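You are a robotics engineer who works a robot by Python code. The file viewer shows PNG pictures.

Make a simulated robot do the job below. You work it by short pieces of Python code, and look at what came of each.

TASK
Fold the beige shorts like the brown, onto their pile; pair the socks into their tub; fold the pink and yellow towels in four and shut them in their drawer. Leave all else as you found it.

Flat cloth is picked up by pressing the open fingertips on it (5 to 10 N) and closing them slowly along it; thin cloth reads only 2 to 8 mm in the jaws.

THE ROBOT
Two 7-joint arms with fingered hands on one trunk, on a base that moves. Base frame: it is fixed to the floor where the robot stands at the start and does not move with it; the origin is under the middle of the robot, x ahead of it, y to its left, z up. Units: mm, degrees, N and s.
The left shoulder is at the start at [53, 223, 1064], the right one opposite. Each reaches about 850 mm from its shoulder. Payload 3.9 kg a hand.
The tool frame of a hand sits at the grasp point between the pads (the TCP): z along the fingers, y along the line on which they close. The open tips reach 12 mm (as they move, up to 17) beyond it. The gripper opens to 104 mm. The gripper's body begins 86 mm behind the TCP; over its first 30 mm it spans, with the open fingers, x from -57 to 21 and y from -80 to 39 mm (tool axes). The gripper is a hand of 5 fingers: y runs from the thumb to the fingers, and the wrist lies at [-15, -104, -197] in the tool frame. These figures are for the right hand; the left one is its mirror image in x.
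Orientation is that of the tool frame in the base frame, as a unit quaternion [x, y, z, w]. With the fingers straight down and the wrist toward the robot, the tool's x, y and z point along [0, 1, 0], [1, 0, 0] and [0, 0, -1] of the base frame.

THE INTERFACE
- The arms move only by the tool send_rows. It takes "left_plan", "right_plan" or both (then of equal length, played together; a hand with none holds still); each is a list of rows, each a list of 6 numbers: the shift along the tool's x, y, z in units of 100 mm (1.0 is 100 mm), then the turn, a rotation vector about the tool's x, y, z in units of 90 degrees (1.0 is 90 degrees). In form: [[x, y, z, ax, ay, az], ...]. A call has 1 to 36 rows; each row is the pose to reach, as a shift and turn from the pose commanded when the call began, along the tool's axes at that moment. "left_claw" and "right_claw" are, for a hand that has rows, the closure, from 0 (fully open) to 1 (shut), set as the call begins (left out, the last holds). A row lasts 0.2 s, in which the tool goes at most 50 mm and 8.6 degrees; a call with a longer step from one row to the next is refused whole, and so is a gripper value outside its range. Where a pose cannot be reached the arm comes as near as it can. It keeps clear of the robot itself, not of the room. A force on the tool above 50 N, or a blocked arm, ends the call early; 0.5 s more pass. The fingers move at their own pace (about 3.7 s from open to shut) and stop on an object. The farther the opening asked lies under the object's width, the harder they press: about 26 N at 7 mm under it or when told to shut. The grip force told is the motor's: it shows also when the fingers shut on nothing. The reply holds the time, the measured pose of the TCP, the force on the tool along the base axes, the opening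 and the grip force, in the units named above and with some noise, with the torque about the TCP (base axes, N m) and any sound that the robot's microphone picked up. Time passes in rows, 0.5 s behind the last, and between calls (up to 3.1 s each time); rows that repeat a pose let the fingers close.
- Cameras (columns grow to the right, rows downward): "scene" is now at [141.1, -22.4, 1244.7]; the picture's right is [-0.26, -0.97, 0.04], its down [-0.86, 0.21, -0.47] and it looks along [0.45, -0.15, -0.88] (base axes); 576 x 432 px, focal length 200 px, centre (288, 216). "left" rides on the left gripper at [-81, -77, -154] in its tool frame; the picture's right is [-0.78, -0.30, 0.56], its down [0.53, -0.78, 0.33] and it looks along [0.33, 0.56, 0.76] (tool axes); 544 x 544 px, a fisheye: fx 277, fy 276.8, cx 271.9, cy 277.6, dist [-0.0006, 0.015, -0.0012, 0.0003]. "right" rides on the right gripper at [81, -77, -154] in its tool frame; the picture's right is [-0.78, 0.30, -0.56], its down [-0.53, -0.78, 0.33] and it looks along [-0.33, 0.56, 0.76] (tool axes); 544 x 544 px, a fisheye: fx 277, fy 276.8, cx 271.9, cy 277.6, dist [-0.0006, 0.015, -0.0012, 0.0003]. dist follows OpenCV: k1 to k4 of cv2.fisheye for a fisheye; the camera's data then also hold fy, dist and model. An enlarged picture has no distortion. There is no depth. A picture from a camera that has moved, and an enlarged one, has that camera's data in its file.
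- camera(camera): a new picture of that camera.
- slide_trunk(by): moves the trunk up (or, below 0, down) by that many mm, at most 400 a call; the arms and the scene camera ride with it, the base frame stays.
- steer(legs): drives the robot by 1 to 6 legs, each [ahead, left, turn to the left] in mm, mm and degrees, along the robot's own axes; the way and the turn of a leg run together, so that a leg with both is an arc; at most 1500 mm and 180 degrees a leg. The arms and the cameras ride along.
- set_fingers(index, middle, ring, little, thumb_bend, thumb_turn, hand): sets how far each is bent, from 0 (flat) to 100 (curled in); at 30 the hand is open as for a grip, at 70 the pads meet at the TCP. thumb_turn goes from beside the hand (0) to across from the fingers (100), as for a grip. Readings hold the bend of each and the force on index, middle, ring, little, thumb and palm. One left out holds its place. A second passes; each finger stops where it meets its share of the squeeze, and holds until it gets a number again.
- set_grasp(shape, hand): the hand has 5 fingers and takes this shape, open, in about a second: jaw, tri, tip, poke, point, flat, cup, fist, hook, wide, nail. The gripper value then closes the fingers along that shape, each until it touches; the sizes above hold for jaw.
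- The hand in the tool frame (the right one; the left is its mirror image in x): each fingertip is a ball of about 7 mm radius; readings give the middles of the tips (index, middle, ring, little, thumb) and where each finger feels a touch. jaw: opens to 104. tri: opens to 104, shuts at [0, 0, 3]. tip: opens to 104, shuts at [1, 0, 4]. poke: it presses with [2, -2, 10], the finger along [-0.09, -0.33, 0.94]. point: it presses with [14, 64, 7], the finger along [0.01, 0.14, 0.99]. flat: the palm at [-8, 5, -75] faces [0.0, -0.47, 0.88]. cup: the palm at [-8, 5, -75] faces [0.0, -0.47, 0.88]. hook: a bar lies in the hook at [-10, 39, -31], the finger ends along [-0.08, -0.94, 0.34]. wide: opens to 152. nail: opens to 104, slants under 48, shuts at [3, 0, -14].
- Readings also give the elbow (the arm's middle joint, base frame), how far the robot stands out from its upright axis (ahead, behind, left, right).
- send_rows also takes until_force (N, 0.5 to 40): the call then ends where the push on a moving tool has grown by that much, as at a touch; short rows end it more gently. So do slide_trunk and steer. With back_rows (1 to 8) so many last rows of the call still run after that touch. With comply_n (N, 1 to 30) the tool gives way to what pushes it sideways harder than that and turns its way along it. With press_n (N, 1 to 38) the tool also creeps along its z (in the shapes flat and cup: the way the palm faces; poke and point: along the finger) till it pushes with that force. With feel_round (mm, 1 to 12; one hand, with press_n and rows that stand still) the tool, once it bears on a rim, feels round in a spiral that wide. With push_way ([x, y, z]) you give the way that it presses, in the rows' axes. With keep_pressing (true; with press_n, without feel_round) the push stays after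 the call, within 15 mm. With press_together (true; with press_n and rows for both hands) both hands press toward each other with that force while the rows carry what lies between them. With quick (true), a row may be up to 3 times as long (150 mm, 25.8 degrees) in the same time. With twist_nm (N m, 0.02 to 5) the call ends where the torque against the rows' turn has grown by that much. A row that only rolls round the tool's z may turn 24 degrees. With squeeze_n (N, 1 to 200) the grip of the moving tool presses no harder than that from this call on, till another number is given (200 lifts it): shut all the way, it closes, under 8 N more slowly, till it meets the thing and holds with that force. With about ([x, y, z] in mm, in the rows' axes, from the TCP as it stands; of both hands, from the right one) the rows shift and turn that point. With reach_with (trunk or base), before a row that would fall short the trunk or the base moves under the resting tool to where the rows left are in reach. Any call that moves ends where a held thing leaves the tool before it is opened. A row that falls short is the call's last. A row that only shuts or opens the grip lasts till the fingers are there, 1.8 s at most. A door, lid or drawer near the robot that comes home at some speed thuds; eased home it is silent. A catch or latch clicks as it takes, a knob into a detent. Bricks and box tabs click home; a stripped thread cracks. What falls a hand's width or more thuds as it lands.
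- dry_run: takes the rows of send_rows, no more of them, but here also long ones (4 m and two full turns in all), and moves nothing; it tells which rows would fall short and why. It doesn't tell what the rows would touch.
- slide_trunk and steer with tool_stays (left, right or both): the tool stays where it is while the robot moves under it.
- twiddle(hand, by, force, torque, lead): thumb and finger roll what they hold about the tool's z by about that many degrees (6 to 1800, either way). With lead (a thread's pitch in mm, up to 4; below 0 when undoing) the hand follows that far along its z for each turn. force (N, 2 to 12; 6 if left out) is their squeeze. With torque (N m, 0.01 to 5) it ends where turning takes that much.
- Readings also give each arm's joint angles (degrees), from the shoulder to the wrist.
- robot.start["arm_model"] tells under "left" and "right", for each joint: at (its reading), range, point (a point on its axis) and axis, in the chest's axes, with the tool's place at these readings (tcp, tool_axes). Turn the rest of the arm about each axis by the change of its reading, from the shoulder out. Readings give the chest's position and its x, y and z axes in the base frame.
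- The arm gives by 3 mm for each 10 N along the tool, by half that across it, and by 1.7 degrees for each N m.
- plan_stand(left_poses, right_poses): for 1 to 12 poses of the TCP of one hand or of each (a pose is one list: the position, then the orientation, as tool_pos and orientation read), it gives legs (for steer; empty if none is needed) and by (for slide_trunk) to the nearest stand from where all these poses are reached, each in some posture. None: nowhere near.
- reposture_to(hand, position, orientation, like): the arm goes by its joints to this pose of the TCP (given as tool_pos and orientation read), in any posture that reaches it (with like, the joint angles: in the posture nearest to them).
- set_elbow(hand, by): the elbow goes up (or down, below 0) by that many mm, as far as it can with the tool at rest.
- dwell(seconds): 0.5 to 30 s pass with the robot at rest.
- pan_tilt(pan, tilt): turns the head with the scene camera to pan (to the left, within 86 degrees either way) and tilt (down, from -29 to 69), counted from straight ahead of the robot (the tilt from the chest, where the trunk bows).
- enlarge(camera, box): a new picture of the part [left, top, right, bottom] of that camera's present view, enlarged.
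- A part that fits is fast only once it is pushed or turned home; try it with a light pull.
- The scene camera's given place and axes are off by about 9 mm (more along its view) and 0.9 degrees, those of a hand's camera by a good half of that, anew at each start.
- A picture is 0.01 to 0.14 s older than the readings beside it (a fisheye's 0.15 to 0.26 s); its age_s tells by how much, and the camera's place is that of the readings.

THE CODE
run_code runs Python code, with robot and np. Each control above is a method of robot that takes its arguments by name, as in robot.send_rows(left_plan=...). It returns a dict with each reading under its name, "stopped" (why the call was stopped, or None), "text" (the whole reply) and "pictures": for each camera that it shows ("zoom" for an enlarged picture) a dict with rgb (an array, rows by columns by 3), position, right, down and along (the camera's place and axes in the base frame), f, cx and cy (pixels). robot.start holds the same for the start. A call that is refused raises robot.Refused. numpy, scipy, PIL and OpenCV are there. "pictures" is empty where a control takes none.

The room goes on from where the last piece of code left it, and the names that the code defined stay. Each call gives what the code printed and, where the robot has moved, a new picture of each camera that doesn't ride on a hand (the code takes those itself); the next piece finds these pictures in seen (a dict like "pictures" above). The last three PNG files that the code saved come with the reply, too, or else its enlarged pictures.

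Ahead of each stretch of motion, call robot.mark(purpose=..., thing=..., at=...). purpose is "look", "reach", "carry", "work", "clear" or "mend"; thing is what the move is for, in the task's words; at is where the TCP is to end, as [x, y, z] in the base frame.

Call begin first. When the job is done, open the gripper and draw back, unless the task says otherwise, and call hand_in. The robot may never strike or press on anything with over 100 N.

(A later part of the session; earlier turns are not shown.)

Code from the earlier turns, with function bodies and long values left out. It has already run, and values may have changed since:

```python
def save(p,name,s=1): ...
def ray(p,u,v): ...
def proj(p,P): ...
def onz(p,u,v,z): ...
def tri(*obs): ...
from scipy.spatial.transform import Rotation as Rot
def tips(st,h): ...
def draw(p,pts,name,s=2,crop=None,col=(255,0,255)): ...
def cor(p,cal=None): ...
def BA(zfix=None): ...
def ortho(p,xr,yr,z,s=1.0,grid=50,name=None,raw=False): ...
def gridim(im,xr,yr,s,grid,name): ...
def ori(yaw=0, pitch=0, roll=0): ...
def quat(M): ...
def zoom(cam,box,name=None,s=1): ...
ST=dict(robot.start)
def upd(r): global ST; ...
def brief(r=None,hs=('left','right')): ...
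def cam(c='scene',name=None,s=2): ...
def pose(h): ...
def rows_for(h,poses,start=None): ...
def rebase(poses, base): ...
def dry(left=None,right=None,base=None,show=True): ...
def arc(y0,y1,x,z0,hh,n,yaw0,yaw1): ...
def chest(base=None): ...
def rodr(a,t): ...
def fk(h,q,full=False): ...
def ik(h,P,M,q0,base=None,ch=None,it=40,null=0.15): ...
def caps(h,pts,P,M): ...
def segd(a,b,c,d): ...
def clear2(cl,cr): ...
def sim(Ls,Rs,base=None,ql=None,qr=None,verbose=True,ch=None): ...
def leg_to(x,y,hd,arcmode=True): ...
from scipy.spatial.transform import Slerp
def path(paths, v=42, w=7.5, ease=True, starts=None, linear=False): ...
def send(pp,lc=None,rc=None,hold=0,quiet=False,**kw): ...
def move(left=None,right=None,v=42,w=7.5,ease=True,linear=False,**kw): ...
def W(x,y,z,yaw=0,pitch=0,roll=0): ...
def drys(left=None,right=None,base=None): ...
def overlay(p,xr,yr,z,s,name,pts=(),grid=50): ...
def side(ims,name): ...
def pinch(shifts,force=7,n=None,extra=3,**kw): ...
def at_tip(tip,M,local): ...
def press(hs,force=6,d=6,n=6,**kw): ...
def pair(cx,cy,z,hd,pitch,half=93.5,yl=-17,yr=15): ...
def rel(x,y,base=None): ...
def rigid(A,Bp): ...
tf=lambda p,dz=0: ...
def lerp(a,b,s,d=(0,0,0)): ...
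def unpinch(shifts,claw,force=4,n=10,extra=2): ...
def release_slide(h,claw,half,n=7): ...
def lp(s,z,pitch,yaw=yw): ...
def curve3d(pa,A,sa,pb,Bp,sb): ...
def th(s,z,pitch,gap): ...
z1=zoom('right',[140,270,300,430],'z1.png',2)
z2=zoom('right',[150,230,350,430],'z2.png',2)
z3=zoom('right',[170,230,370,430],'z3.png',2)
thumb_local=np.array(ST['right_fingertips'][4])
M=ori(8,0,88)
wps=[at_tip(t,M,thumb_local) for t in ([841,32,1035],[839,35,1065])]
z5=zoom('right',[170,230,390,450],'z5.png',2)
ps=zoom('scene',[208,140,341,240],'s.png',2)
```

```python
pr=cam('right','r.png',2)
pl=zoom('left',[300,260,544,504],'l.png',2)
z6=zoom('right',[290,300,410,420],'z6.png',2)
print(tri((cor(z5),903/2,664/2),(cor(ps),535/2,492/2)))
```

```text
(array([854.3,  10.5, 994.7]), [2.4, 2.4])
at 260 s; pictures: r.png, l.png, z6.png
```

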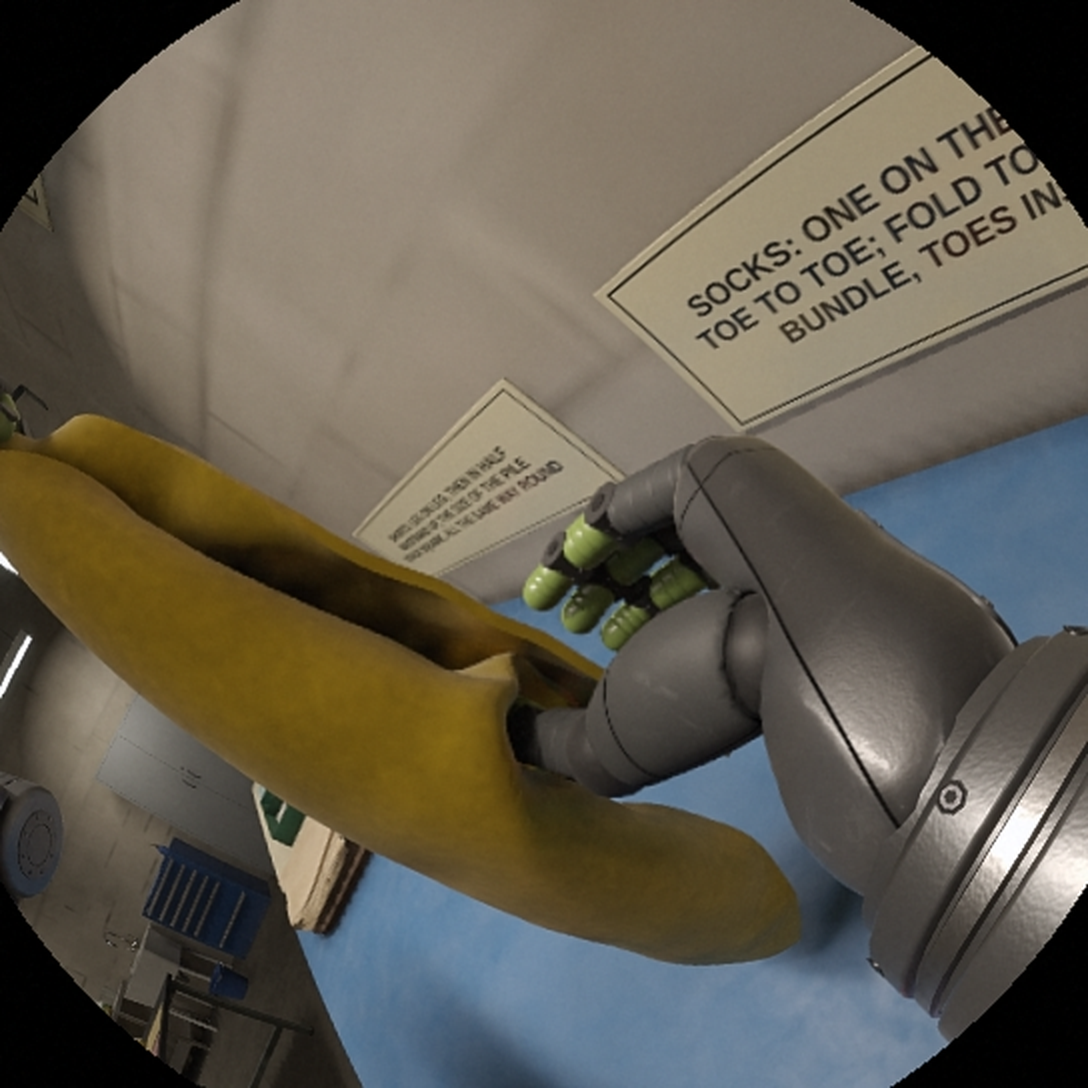

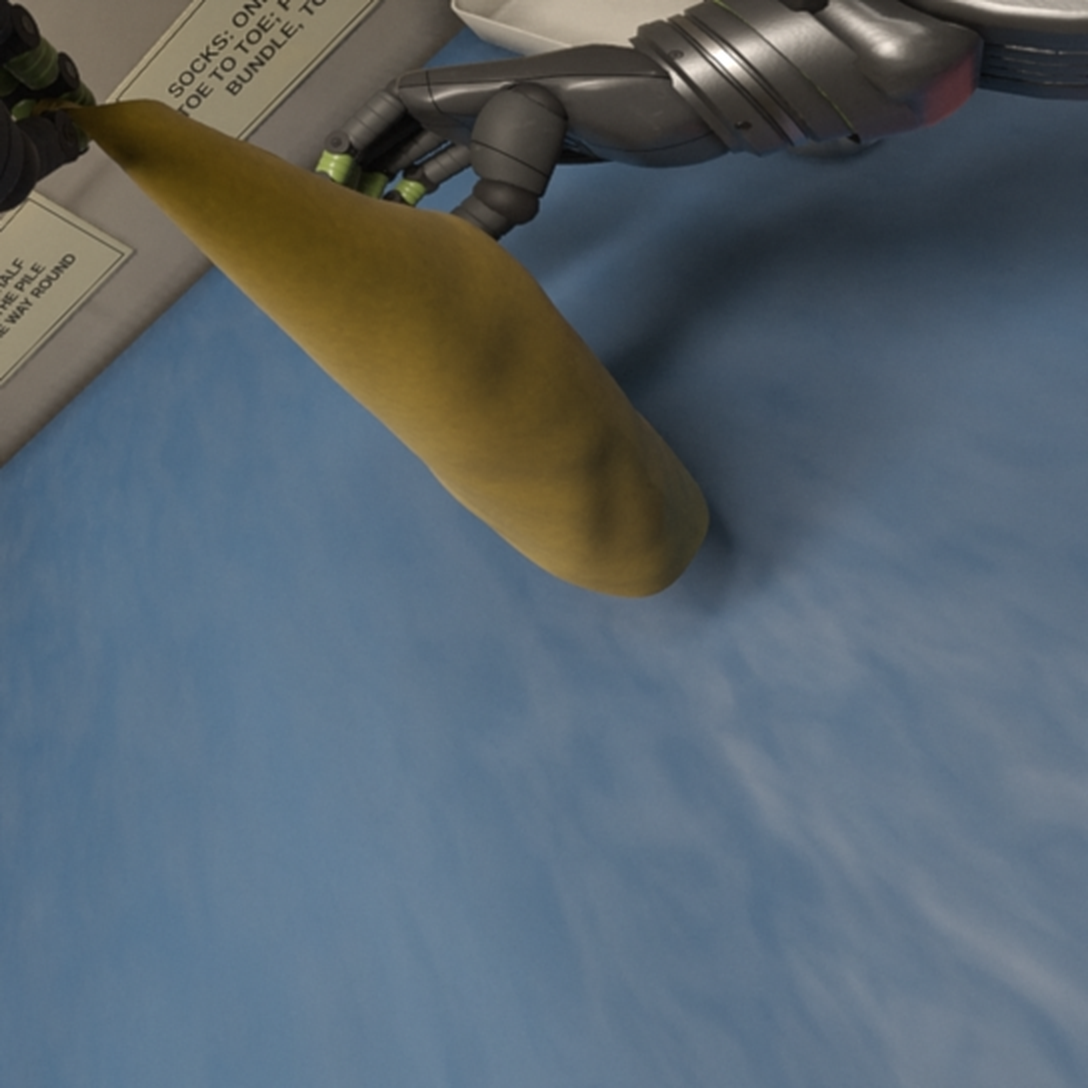

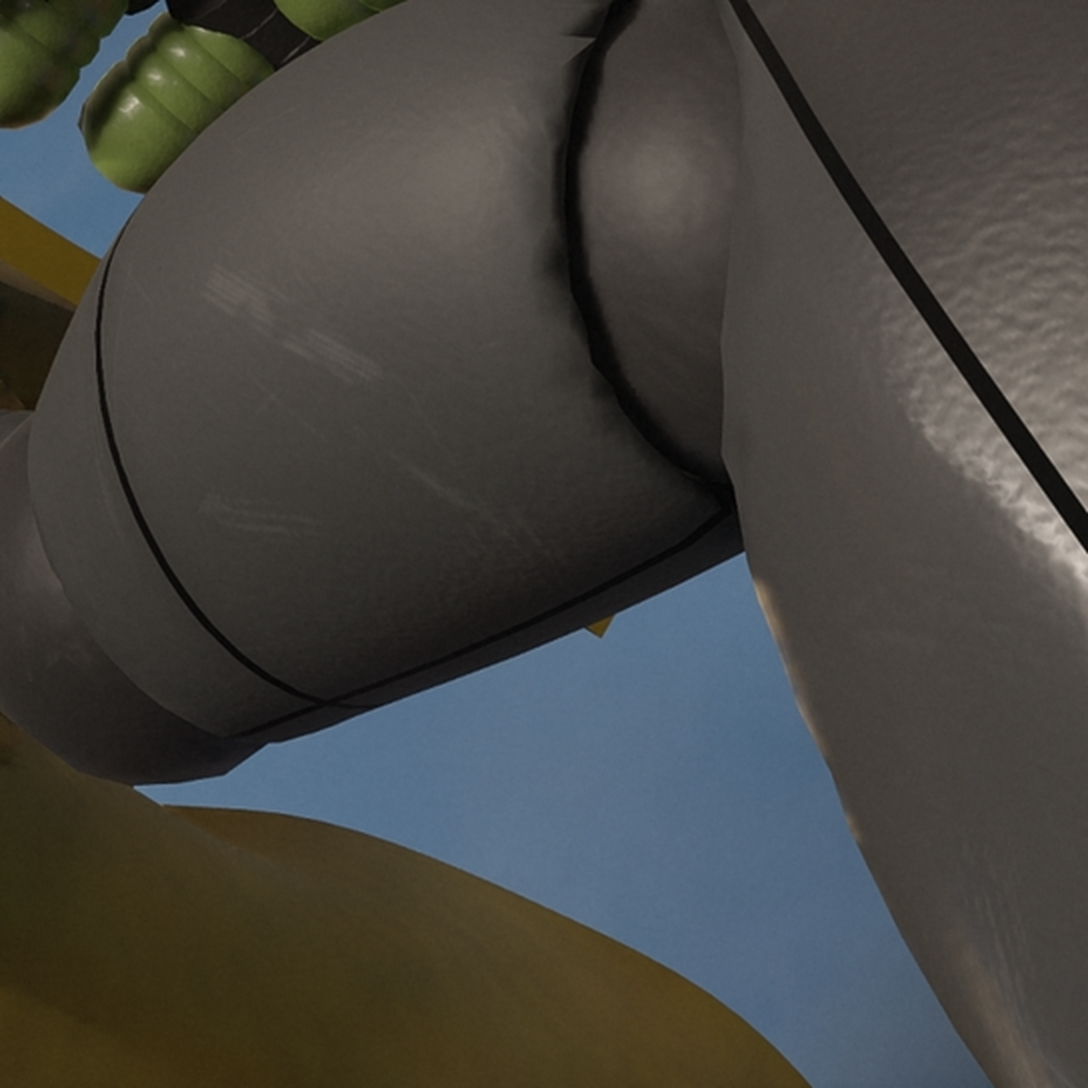

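```python
for nm,p,uv in[('z1',z1,(615,413)),('z1b',z1,(553,525)),('z1c',z1,(590,600)),('z1d',z1,(612,700))]:
    o,d=ray(cor(p),uv[0]/2,uv[1]/2)
    print(nm,[(o+d*(y-o[1])/d[1]).round(1) for y in(0,20,40,60)])
thumb_local=np.array(ST['right_fingertips'][4])
M=ori(8,0,88)
wps=[at_tip(t,M,thumb_local) for t in ([838,32,1030],[841,29,1005],[845,28,994])]
robot.mark(purpose='reach',thing='second corner of the yellow towel',at=wps[-1][0].round().tolist())
r=move(right=wps,v=16,hold=2)
print(tips(ST,'right').round())
z5=zoom('right',[170,230,390,450],'z5.png',2)
ps=zoom('scene',[208,140,341,240],'s.png',2)
```

```text
z1 [array([ 868.5,    0. , 1003.9]), array([870. ,  20. , 996.8]), array([871.4,  40. , 989.7]), array([872.8,  60. , 982.6])]
z1b [array([ 849.7,    0. , 1004.3]), array([849.5,  20. , 997.1]), array([849.4,  40. , 990. ]), array([849.2,  60. , 982.9])]
z1c [array([842.4,   0. , 993.1]), array([841.6,  20. , 985.1]), array([840.9,  40. , 977.1]), array([840.1,  60. , 969. ])]
z1d [array([830.9,   0. , 982.2]), array([829.2,  20. , 973.3]), array([827.5,  40. , 964.3]), array([825.8,  60. , 955.4])]
t 262.2 stopped None base [361.1, -82.1, 6.0] chest [334.2, -85.8, 1263.5]
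  right [867.8, 29.0, 993.7] F [0.2, 0.4, 1.3] gap 31.1 grip 0.0 ff [0.0, 0.0, 0.0, 0.0, 0.0, 0.0] q [32, 23, -52, 83, 130, -12, -3]
   ['left_mean force: [-0.73, 0.44, -0.49]', 'right_mean force: [0.22, 0.43, 1.26]', "right joints allow a turn about the tool's z of: [150.0, -70.0]"]
[[ 890.   36. 1000.]
 [ 890.   36.  983.]
 [ 891.   31.  967.]
 [ 894.   19.  951.]
 [ 844.   29.  994.]]
at 263 s; pictures: scene, z5.png, s.png
```

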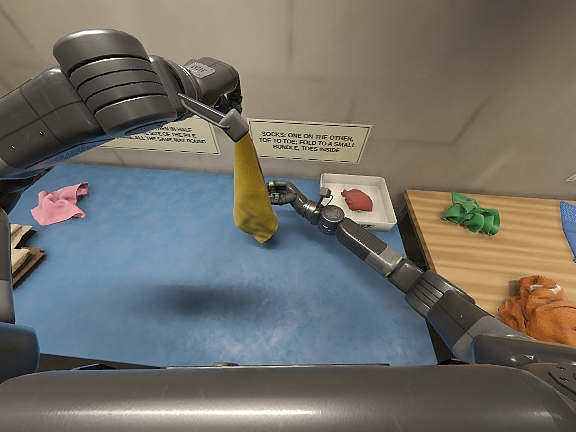

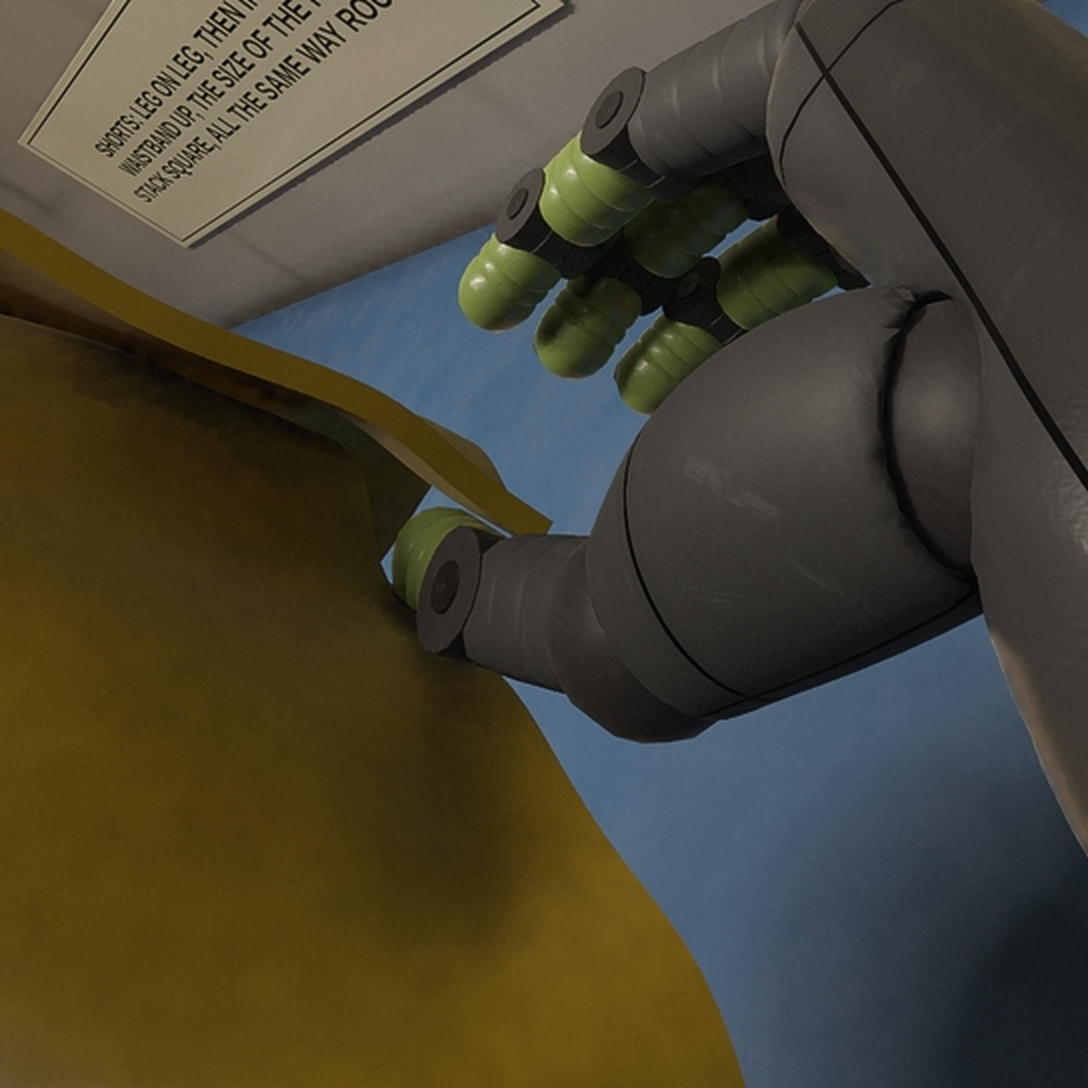

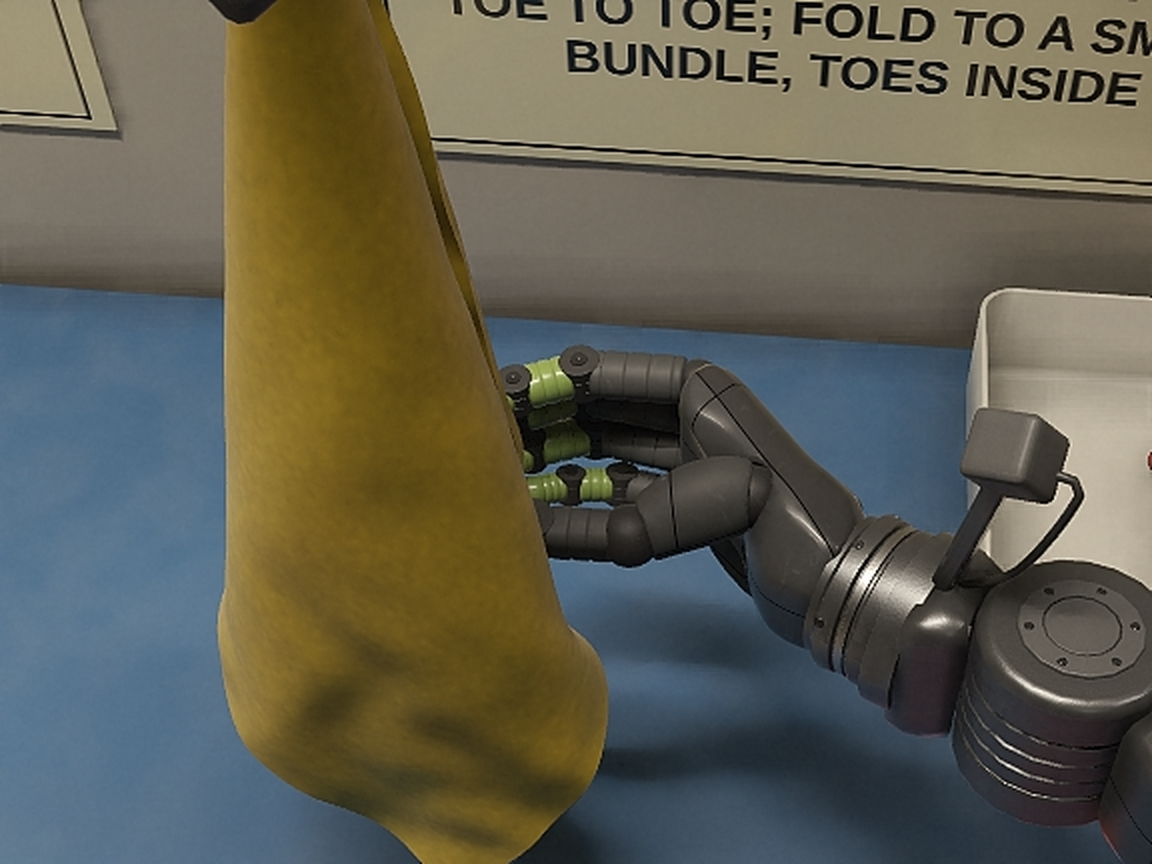

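```python
z6=zoom('right',[235,300,315,380],'z6.png',2)
for nm,p,uv in[('corner',z5,(545,532)),('kink',z5,(345,408)),('bot',z5,(480,447)),('bot2',z5,(432,487)),('inner',z5,(380,560)),('inner2',z5,(362,480))]:
    o,d=ray(cor(p),uv[0]/2,uv[1]/2)
    print(nm,[(o+d*(z-o[2])/d[2]).round(1).tolist() for z in(1024,1000,994,988,980)])
print(tri((cor(z5),345/2,408/2),(cor(ps),492/2,370/2)))
```

```text
corner [[835.0, -40.4, 1024.0], [845.5, -2.8, 1000.0], [848.1, 6.6, 994.0], [850.8, 16.0, 988.0], [854.3, 28.6, 980.0]]
kink [[852.6, 20.1, 1024.0], [870.7, 84.1, 1000.0], [875.3, 100.0, 994.0], [879.8, 116.0, 988.0], [885.8, 137.3, 980.0]]
bot [[844.4, -22.4, 1024.0], [859.0, 23.1, 1000.0], [862.6, 34.4, 994.0], [866.3, 45.8, 988.0], [871.2, 60.9, 980.0]]
bot2 [[839.8, -15.5, 1024.0], [852.4, 33.0, 1000.0], [855.6, 45.1, 994.0], [858.7, 57.2, 988.0], [862.9, 73.4, 980.0]]
inner [[831.1, -10.7, 1024.0], [839.9, 39.9, 1000.0], [842.1, 52.5, 994.0], [844.3, 65.2, 988.0], [847.3, 82.0, 980.0]]
inner2 [[841.1, 3.5, 1024.0], [854.2, 60.2, 1000.0], [857.5, 74.4, 994.0], [860.8, 88.6, 988.0], [865.2, 107.5, 980.0]]
(array([ 862.6,   25.5, 1031.8]), [12.9, 12.9])
at 265 s; pictures: z6.png
```

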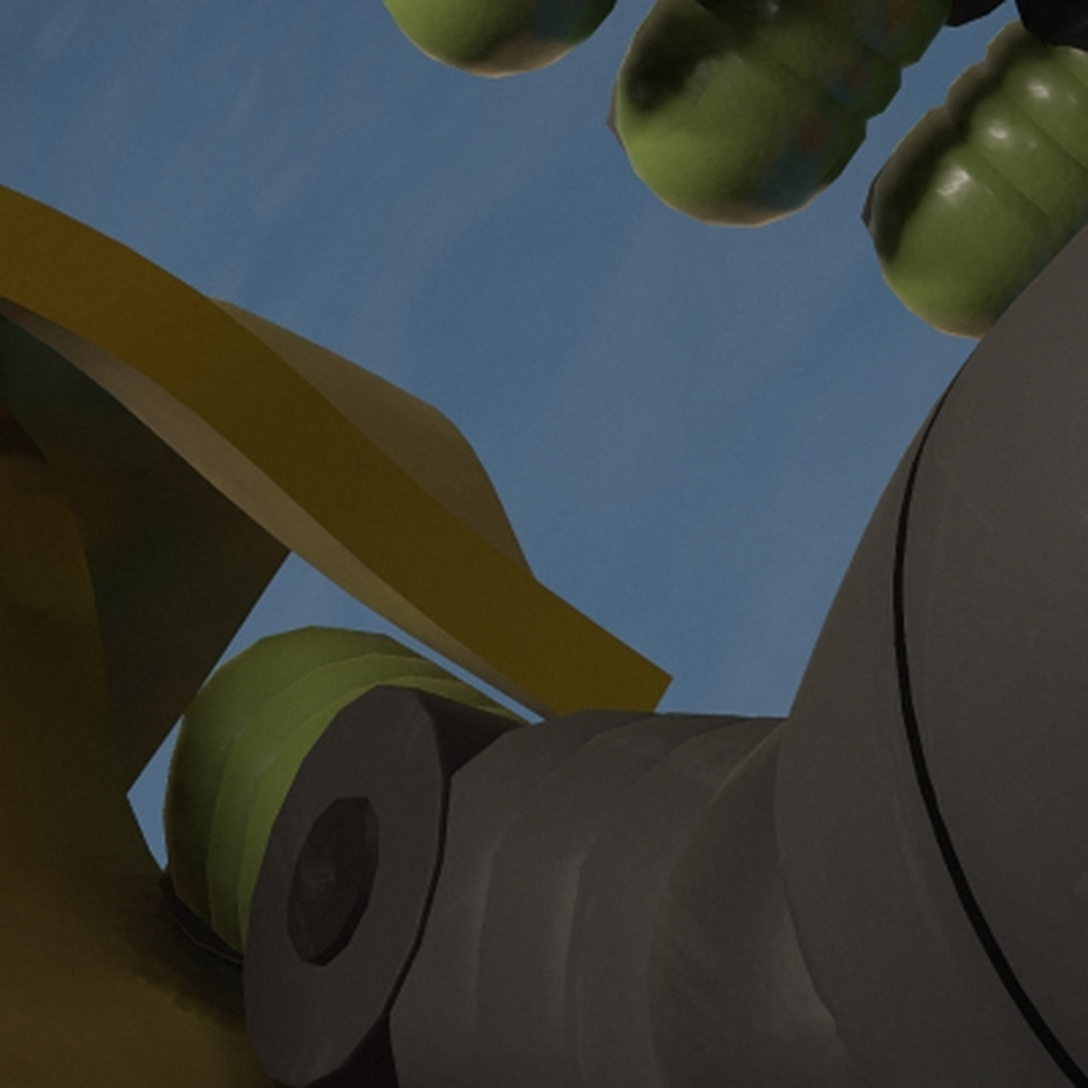

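```python
P,M=pose('right')
A=(P+[5,3,3],M); B=(P+[5,11,15],M)
robot.mark(purpose='reach',thing='second corner of the yellow towel',at=B[0].round().tolist())
r=move(right=[A,B],v=8,rc=0.78,quiet=True)
z6=zoom('right',[225,280,335,390],'z6.png',2)
brief(r,['right']); print(tips(ST,'right').round())
```

```text
t 266.4 stopped None base [361.1, -82.1, 6.0] chest [334.3, -85.7, 1263.5]
  right [873.5, 39.9, 1009.1] F [0.2, 0.3, 1.0] gap 22.8 grip 0.0 ff [0.1, 0.0, 0.1, 0.0, 0.0, 0.0] q [36, 23, -56, 84, 130, -10, 0]
   ["right joints allow a turn about the tool's z of: [140.0, -80.0]"]
[[ 891.   47. 1016.]
 [ 892.   46.  998.]
 [ 893.   41.  982.]
 [ 896.   29.  967.]
 [ 855.   39. 1009.]]
at 266 s; pictures: scene, z6.png
```

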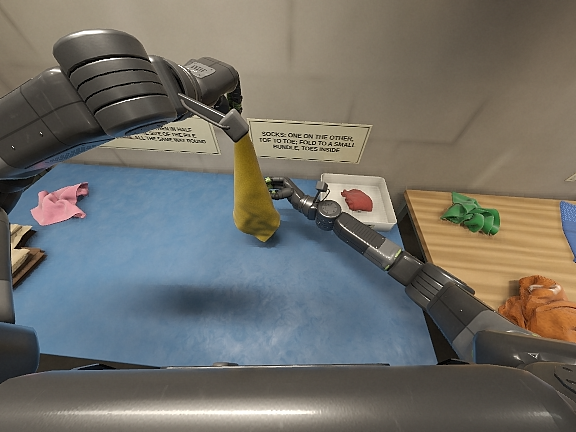

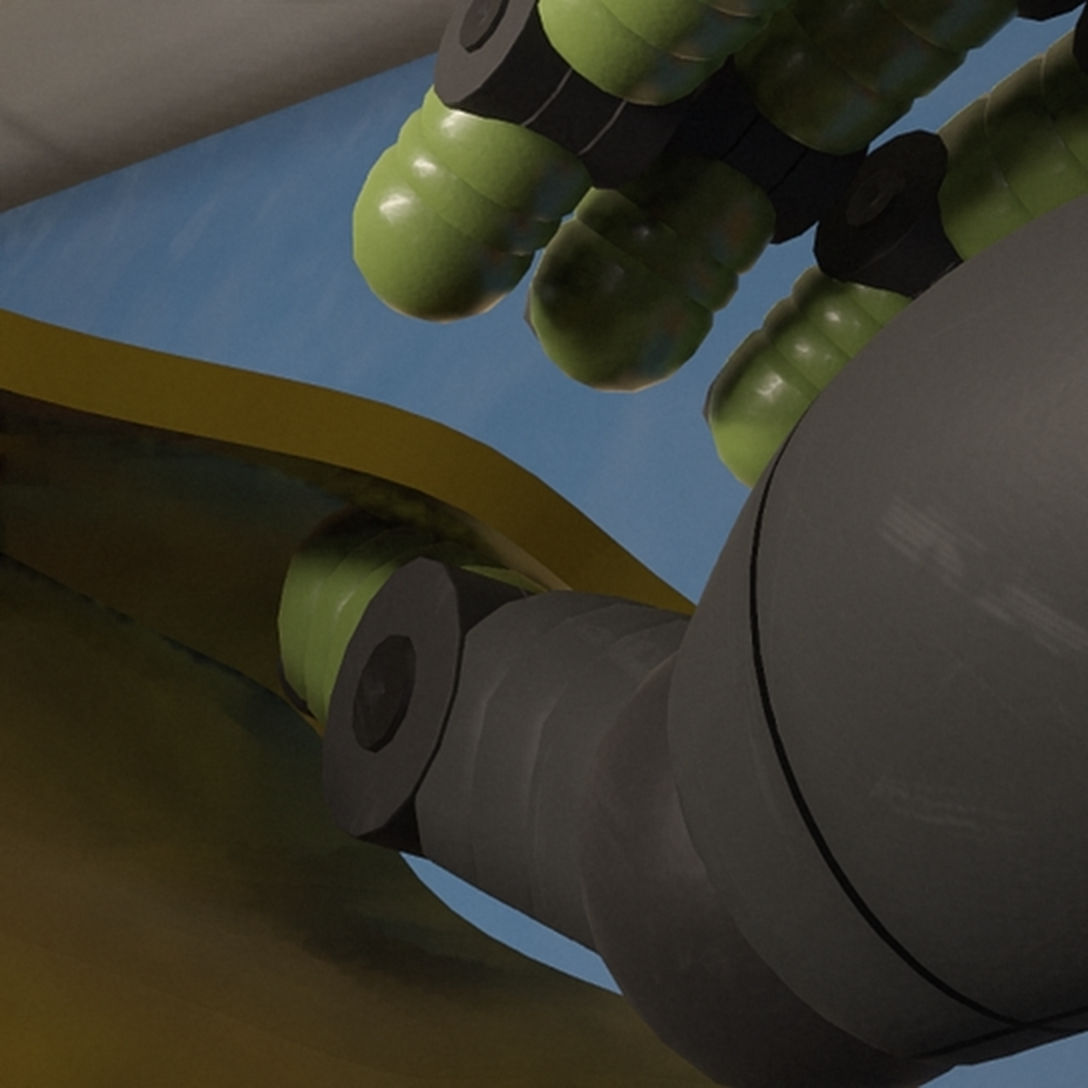

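```python
P,M=pose('right')
robot.mark(purpose='reach',thing='second corner of the yellow towel',at=(P+[-3,4,0]).round().tolist())
r=send({'right':[(P+np.array([-3,4,0])*min(1,(i+1)/3),M) for i in range(8)]},rc=1.0)
z6=zoom('right',[225,280,335,390],'z6.png',2)
print(r['text'][-900:])
```

```text
t 268.4 stopped None base [361.1, -82.1, 6.0] chest [334.2, -85.7, 1263.5]
  right [870.3, 44.3, 1009.5] F [0.3, 0.4, 1.2] gap 0.0 grip 26.0 ff [0.0, 0.1, 0.0, 0.0, 0.1, 0.1] q [36, 23, -56, 84, 130, -9, 1]
   ['left_mean force: [-0.73, 0.46, -0.5]', 'right_mean force: [0.25, 0.38, 1.16]', "right joints allow a turn about the tool's z of: [150.0, -80.0]"]
.3, 44.3, 1009.5]
right_orientation: [0.471, 0.543, 0.458, -0.523]
right_wrist_force: [0.3, 0.4, 1.2]
right_mean force: [0.25, 0.38, 1.16]
right_moment: [-0.16, 0.05, 0.0]
right_finger_gap: 0.0
right_grip_force: 26.0
right_shape: jaw
right_bend: [69.0, 71.0, 72.0, 72.0, 70.0, 100.0]
right_finger forces: [0.0, 0.1, 0.0, 0.0, 0.1, 0.1]
right_fingertips: [[7.6, 2.7, 3.6], [-13.6, 1.3, 3.6], [-27.0, 0.2, -0.6], [-42.4, 1.1, -13.2], [0.0, -7.6, 4.1]]
right_joint angles: [36.1, 23.2, -56.4, 84.1, 129.5, -8.6, 0.7]
right_elbow: [597.0, -397.0, 1022.0]
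right joints allow a turn about the tool's z of: [150.0, -80.0]
trunk travel left (down, up): [-378.0, 14.0]
robot x, y, heading: [361.1, -82.1, 6.0]
stands out: [560.0, 310.0, 500.0, 410.0]
chest position: [334.2, -85.7, 1263.5]
chest axes: [[0.9944, 0.1061, -0.0026], [-0.1061, 0.9944, -0.0005], [0.0025, 0.0007, 1.0]]
head pan, tilt: [-0.1, 51.9]
at 268 s; pictures: scene, z6.png
```

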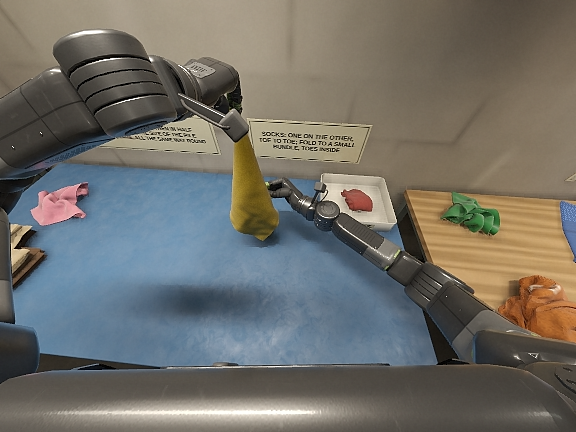

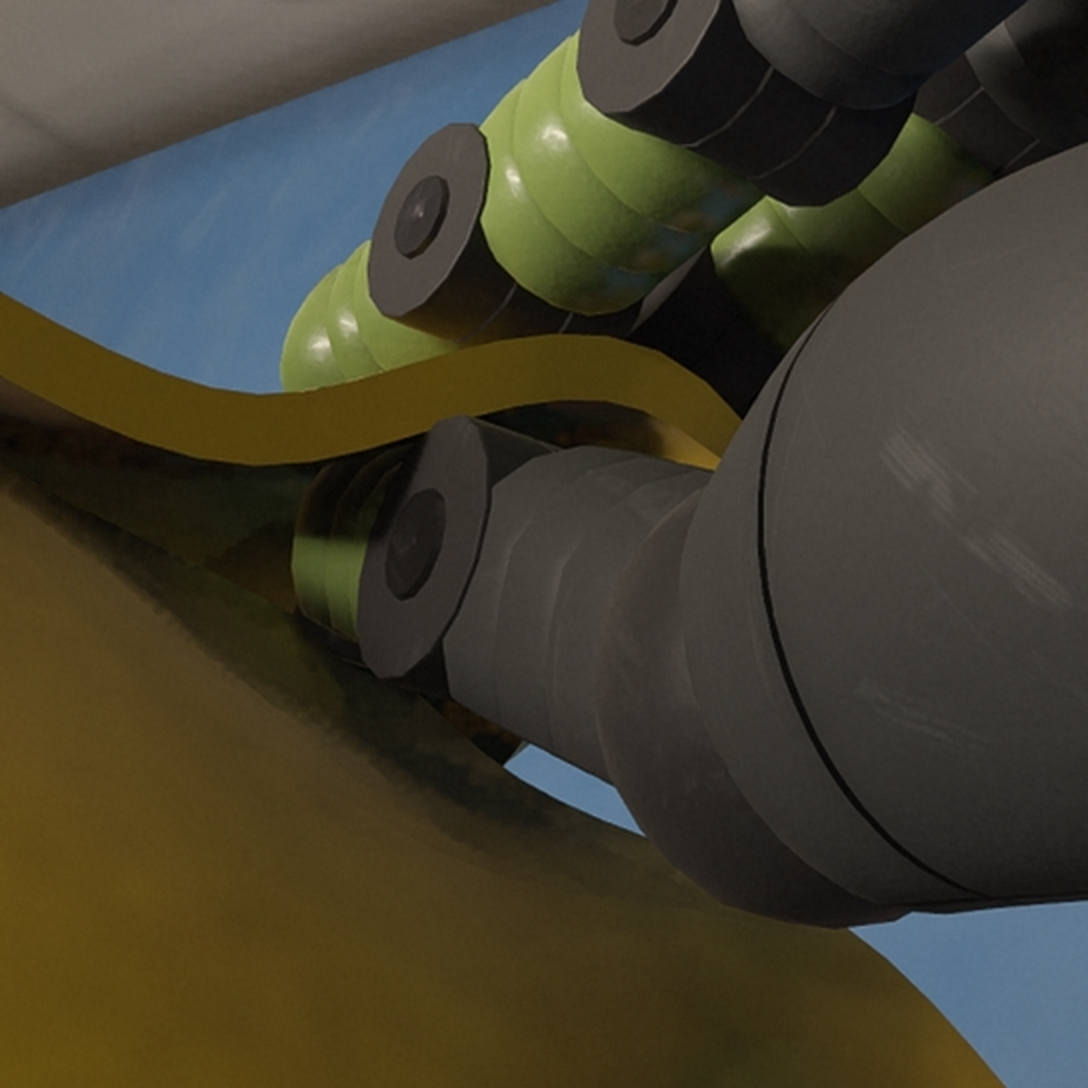

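```python
print(ST['left_finger_gap'],ST['left_fingertips'],pose('left')[0])
PL,ML=pose('left'); PR,MR=pose('right')
print(np.linalg.norm(PL+ML[:,2]*4-PR-MR[:,2]*4))
def two(c,hd,half,pitch,yl=-8,yr=8,rl=8,rr=0):
    c=np.array(c,float); n=np.array([-np.sin(np.radians(hd)),np.cos(np.radians(hd)),0])
    Q=Rot.from_euler('z',hd,degrees=True).as_matrix()@Rot.from_euler('y',-pitch,degrees=True).as_matrix()
    return (c+n*half,Q@ori(yl,0,rl)),(c-n*half,Q@ori(yr,0,rr))
Lf,Rf=two([770,-35,1190],6,128,35)
Ls=[];Rs=[]
for s in np.linspace(0,1,7)[1:]:
    pl_=PL+(Lf[0]-PL)*np.array([s,s,s**2])
    d0=PR-PL; d1=Rf[0]-Lf[0]; n0=d0/np.linalg.norm(d0); n1=d1/np.linalg.norm(d1)
    om=np.arccos(n0@n1); n=(np.sin((1-s)*om)*n0+np.sin(s*om)*n1)/np.sin(om)
    pr_=pl_+n*(256-6*np.sin(np.pi*s))
    Ls.append((pl_,Slerp([0,1],Rot.from_matrix([ML,Lf[1]]))(s).as_matrix()))
    Rs.append((pr_,Slerp([0,1],Rot.from_matrix([MR,Rf[1]]))(s).as_matrix()))
print(sim(Ls,Rs))
drys(Ls,Rs)
print([ (l[0].round(),r[0].round()) for l,r in zip(Ls,Rs)])
```

```text
0.0 [[-7.4, 6.0, 4.3], [9.8, 5.2, 5.6], [27.3, 0.2, -0.7], [42.7, 1.7, -12.0], [0.1, -2.9, 2.2]] [ 819.6   64.3 1264.8]
257.1338738287787
0 l e0 q[96, 44, -71, 132, 42, -86, 60] el[572, 380, 1295] r e0 q[68, 41, -98, 100, 126, 17, 21] el[657, -474, 1164]  clr 196
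1 l e0 q[98, 44, -74, 134, 40, -89, 64] el[569, 382, 1301] r e0 q[90, 46, -118, 113, 150, 27, -2] el[657, -501, 1253]  clr 181
2 l e0 q[98, 44, -76, 138, 38, -92, 68] el[569, 382, 1301] r e8 q[112, 46, -137, 125, 163, 38, -16] el[644, -503, 1340]  clr 144
3 l e0 q[97, 44, -78, 141, 34, -96, 72] el[571, 381, 1296] r e133 q[133, 39, -146, 137, 163, 49, -22] el[619, -475, 1433]  clr 107
4 l e6 q[94, 44, -80, 143, 29, -101, 76] el[575, 378, 1283] r e237 q[145, 34, -146, 143, 163, 64, -38] el[588, -458, 1480]  clr 72
5 l e30 q[88, 43, -80, 143, 23, -107, 77] el[580, 374, 1257] r e227 q[57, 38, -47, 143, 163, 110, -127] el[647, -465, 1129]  clr 41
(np.float64(236.9), np.float64(1.0), np.float64(41.0))
left hand would fall short: row 6 (row 6: joint 4 at its end (1 is at the shoulder); short by 25.0 mm and 2.0 degrees; the last pose is in reach with the trunk moved by -100.0 mm; with reach_with the robot looks for a place from which the rows are in reach)
right hand would fall short: row 6 (row 6: joint 4 at its end (1 is at the shoulder); short by 30.0 mm and 11.0 degrees; the last pose is in reach with the trunk moved by -100.0 mm; with reach_with the robot looks for a place from which the rows are in reach)
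[(array([ 809.,   69., 1263.]), array([ 862.,  -11., 1029.])), (array([ 799.,   74., 1256.]), array([ 852.,  -61., 1051.])), (array([ 788.,   78., 1246.]), array([ 839., -103., 1081.])), (array([ 778.,   83., 1232.]), array([ 823., -135., 1115.])), (array([ 767.,   88., 1213.]), array([ 804., -155., 1152.])), (array([ 757.,   92., 1190.]), array([ 783., -162., 1190.]))]
at 269 s; pictures: scene
```

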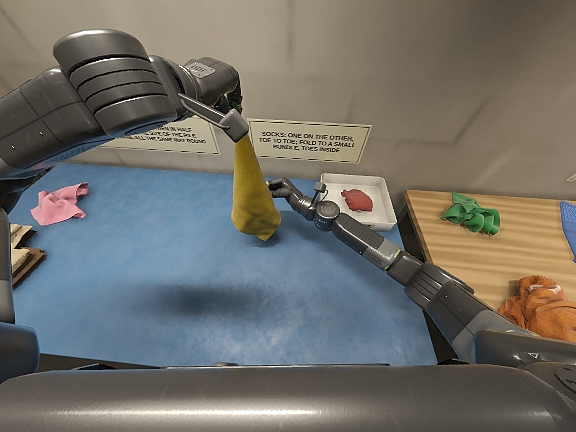

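```python
def swing(Lf,Rf,D,n=6,rp=0.8,zp=2):
    PL,ML=pose('left'); PR,MR=pose('right'); Ls=[];Rs=[]
    for s in np.linspace(0,1,n+1)[1:]:
        pl_=PL+(Lf[0]-PL)*np.array([s,s,s**zp])
        d0=PR-PL; d1=Rf[0]-Lf[0]; n0=d0/np.linalg.norm(d0); n1=d1/np.linalg.norm(d1)
        om=np.arccos(n0@n1); nn=(np.sin((1-s)*om)*n0+np.sin(s*om)*n1)/np.sin(om)
        pr_=pl_+nn*((1-s)*np.linalg.norm(d0)+s*np.linalg.norm(d1)-D*np.sin(np.pi*s)**0.5 if s<1 else np.linalg.norm(d1))
        Ls.append((pl_,Slerp([0,1],Rot.from_matrix([ML,Lf[1]]))(s).as_matrix()))
        Rs.append((pr_,Slerp([0,1],Rot.from_matrix([MR,Rf[1]]))(s**rp).as_matrix()))
    return Ls,Rs
Lf,Rf=two([880,10,1175],6,129,35)
Ls,Rs=swing(Lf,Rf,8,n=8,rp=0.7)
print(sim(Ls,Rs))
drys(Ls,Rs)
```

```text
0 l e0 q[94, 44, -69, 128, 41, -83, 56] el[572, 380, 1287] r e0 q[75, 35, -107, 97, 138, 22, 12] el[681, -447, 1189]  clr 174
1 l e0 q[94, 45, -70, 128, 39, -83, 57] el[570, 383, 1285] r e0 q[90, 37, -120, 105, 156, 29, -6] el[686, -455, 1255]  clr 169
2 l e0 q[92, 45, -70, 128, 37, -84, 58] el[568, 385, 1277] r e8 q[105, 35, -133, 111, 163, 36, -12] el[685, -447, 1323]  clr 145
3 l e0 q[89, 46, -70, 128, 33, -84, 58] el[567, 387, 1265] r e49 q[120, 26, -146, 115, 163, 42, -8] el[675, -409, 1401]  clr 122
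4 l e0 q[85, 46, -69, 128, 30, -85, 59] el[565, 388, 1250] r e143 q[129, 23, -146, 121, 163, 47, -16] el[655, -394, 1443]  clr 99
5 l e0 q[81, 46, -68, 128, 25, -85, 58] el[563, 388, 1232] r e202 q[135, 21, -146, 126, 163, 53, -25] el[637, -385, 1471]  clr 77
6 l e0 q[75, 46, -65, 127, 20, -85, 58] el[560, 387, 1209] r e236 q[139, 19, -146, 130, 163, 59, -36] el[624, -376, 1488]  clr 57
7 l e0 q[68, 45, -62, 126, 15, -85, 57] el[554, 384, 1182] r e282 q[124, 34, -124, 135, 163, 76, -69] el[652, -445, 1412]  clr 43
(np.float64(281.7), np.float64(1.0), np.float64(43.0))
every row is in reach
at 269 s; pictures: scene
```

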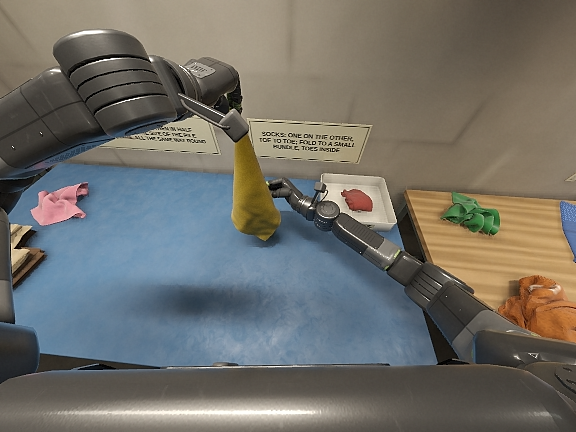

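```python
def simq(h,poses,null=0.0,q=None,base=None,sub=4):
    q=np.array(ST[h+'_joint angles'] if q is None else q,float); prev=pose(h) if base is None else poses[0]
    for P,M in poses:
        for s in np.linspace(0,1,sub+1)[1:]:
            q,e,pts=ik(h,prev[0]+(P-prev[0])*s,Slerp([0,1],Rot.from_matrix([prev[1],M]))(s).as_matrix(),q,base,it=14,null=null)
        prev=(P,M); print(h[0],round(e),q.round().astype(int).tolist(),pts[3].round().astype(int).tolist())
simq('right',Rs,0.0)
print()
simq('right',Rs,0.02)
PR,MR=pose('right'); q0=np.array(ST['right_joint angles'])
for nm,o in[('yaw+10',ori(18,0,88)),('yaw-10',ori(-2,0,88)),('pitch+10',ori(8,10,88)),('pitch-10',ori(8,-10,88)),('roll-10',ori(8,0,78))]:
    print(nm,ik('right',PR,o,q0,null=0)[0].round())
```

```text
r 0 [71, 36, -100, 97, 143, 19, 2] [673, -452, 1170]
r 0 [88, 38, -116, 105, 158, 28, -10] [683, -460, 1245]
r 5 [106, 34, -134, 111, 163, 36, -10] [686, -444, 1327]
r 60 [121, 25, -146, 116, 163, 43, -6] [674, -403, 1406]
r 151 [130, 22, -146, 121, 163, 47, -14] [654, -390, 1447]
r 227 [137, 19, -146, 127, 163, 52, -20] [630, -372, 1484]
r 292 [145, 13, -146, 132, 163, 57, -23] [600, -343, 1518]
r 363 [155, 2, -146, 138, 163, 59, -18] [550, -284, 1554]

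r 0 [73, 36, -103, 97, 140, 20, 7] [676, -450, 1178]
r 0 [90, 37, -119, 105, 156, 29, -6] [686, -456, 1254]
r 5 [106, 34, -134, 111, 163, 36, -10] [686, -444, 1327]
r 60 [121, 25, -146, 116, 163, 43, -6] [674, -404, 1406]
r 150 [130, 23, -146, 121, 163, 47, -14] [654, -391, 1447]
r 224 [137, 19, -146, 127, 163, 52, -21] [631, -374, 1483]
r 287 [144, 14, -146, 132, 163, 57, -25] [603, -347, 1515]
r 351 [153, 4, -146, 137, 163, 60, -22] [560, -298, 1548]
yaw+10 [ 38.  20. -52.  75. 131. -26.  -2.]
yaw-10 [ 38.  25. -64.  90. 129.  10.   4.]
pitch+10 [ 28.  15. -41.  80. 125. -20. -14.]
pitch-10 [ 48.  29. -73.  86. 134.  -1.  17.]
roll-10 [ 56.  31. -83.  89. 132.   5.  13.]
at 269 s; pictures: none, as the robot has not moved
```

```python
ss=np.linspace(0,1,9)[1:]
Rs2=[(p,ori(np.interp(s,[0,.25,.6,1],[8,24,20,14]),np.interp(s,[0,.25,.5,1],[0,25,35,35]),np.interp(s,[0,.125,1],[88,82,-4.5]))) for (p,m),s in zip(Rs,ss)]
Rs2[-1]=Rs[-1]
simq('right',Rs2,0.0); print(); simq('right',Rs2,0.1)
print(sim(Ls,Rs2,verbose=False))
drys(Ls,Rs2)
```

```text
r 0 [35, 23, -45, 79, 129, -28, -14] [593, -397, 1019]
r 0 [37, 26, -41, 79, 126, -37, -25] [602, -414, 1034]
r 0 [40, 36, -47, 91, 116, -24, -17] [599, -464, 1063]
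r 0 [53, 48, -66, 102, 76, -7, 26] [609, -514, 1132]
r 0 [41, 44, -44, 112, 42, -31, 45] [589, -500, 1088]
r 0 [43, 41, -41, 119, 27, -51, 51] [602, -485, 1085]
r 0 [49, 36, -44, 123, 17, -70, 52] [631, -459, 1096]
r 0 [58, 30, -50, 124, 10, -88, 50] [664, -423, 1119]

r 0 [28, 14, -29, 79, 107, -38, -4] [567, -356, 989]
r 0 [29, 14, -20, 79, 102, -51, -16] [576, -356, 995]
r 0 [28, 20, -20, 91, 90, -45, -9] [566, -391, 998]
r 0 [27, 28, -24, 102, 73, -37, 4] [562, -431, 1011]
r 0 [30, 31, -26, 112, 48, -43, 26] [570, -449, 1027]
r 0 [35, 32, -29, 119, 29, -56, 39] [590, -449, 1043]
r 0 [45, 31, -38, 123, 16, -72, 46] [624, -439, 1071]
r 0 [56, 28, -48, 124, 9, -88, 47] [662, -417, 1110]
(np.float64(0.0), np.float64(15.5), np.float64(43.0))
every row is in reach
at 269 s; pictures: scene
```

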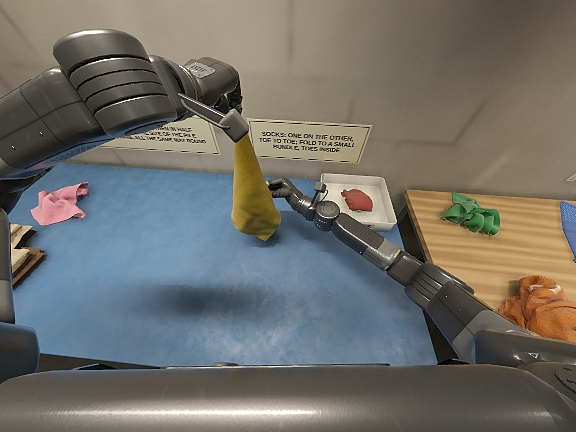

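```python
robot.mark(purpose='work',thing='yellow towel: spread its top edge',at=Rs2[-1][0].round().tolist())
r=move(left=Ls,right=Rs2,v=30,w=6)
ps=zoom('scene',[170,90,410,270],'s.png',2)
pr=cam('right','r.png',2); pl=cam('left','l.png',2)
```

```text
t 274.2 stopped None base [361.1, -82.1, 6.0] chest [334.3, -85.9, 1263.9]
  left [866.2, 138.3, 1174.9] F [-0.6, -1.6, -0.1] gap 0.0 grip 26.1 ff [0.0, 0.1, 0.0, 0.0, 0.0, 0.0] q [77, 48, -72, 127, 17, -83, 64]
  right [894.1, -117.9, 1174.5] F [-0.5, 1.8, 0.0] gap 0.0 grip 26.1 ff [0.0, 0.0, 0.1, 0.1, 0.0, 0.0] q [58, 29, -50, 124, 10, -88, 49]
   ["left joints allow a turn about the tool's z of: [240.0, -40.0]", "right joints allow a turn about the tool's z of: [70.0, -240.0]"]
at 275 s; pictures: scene, s.png, r.png, l.png
```

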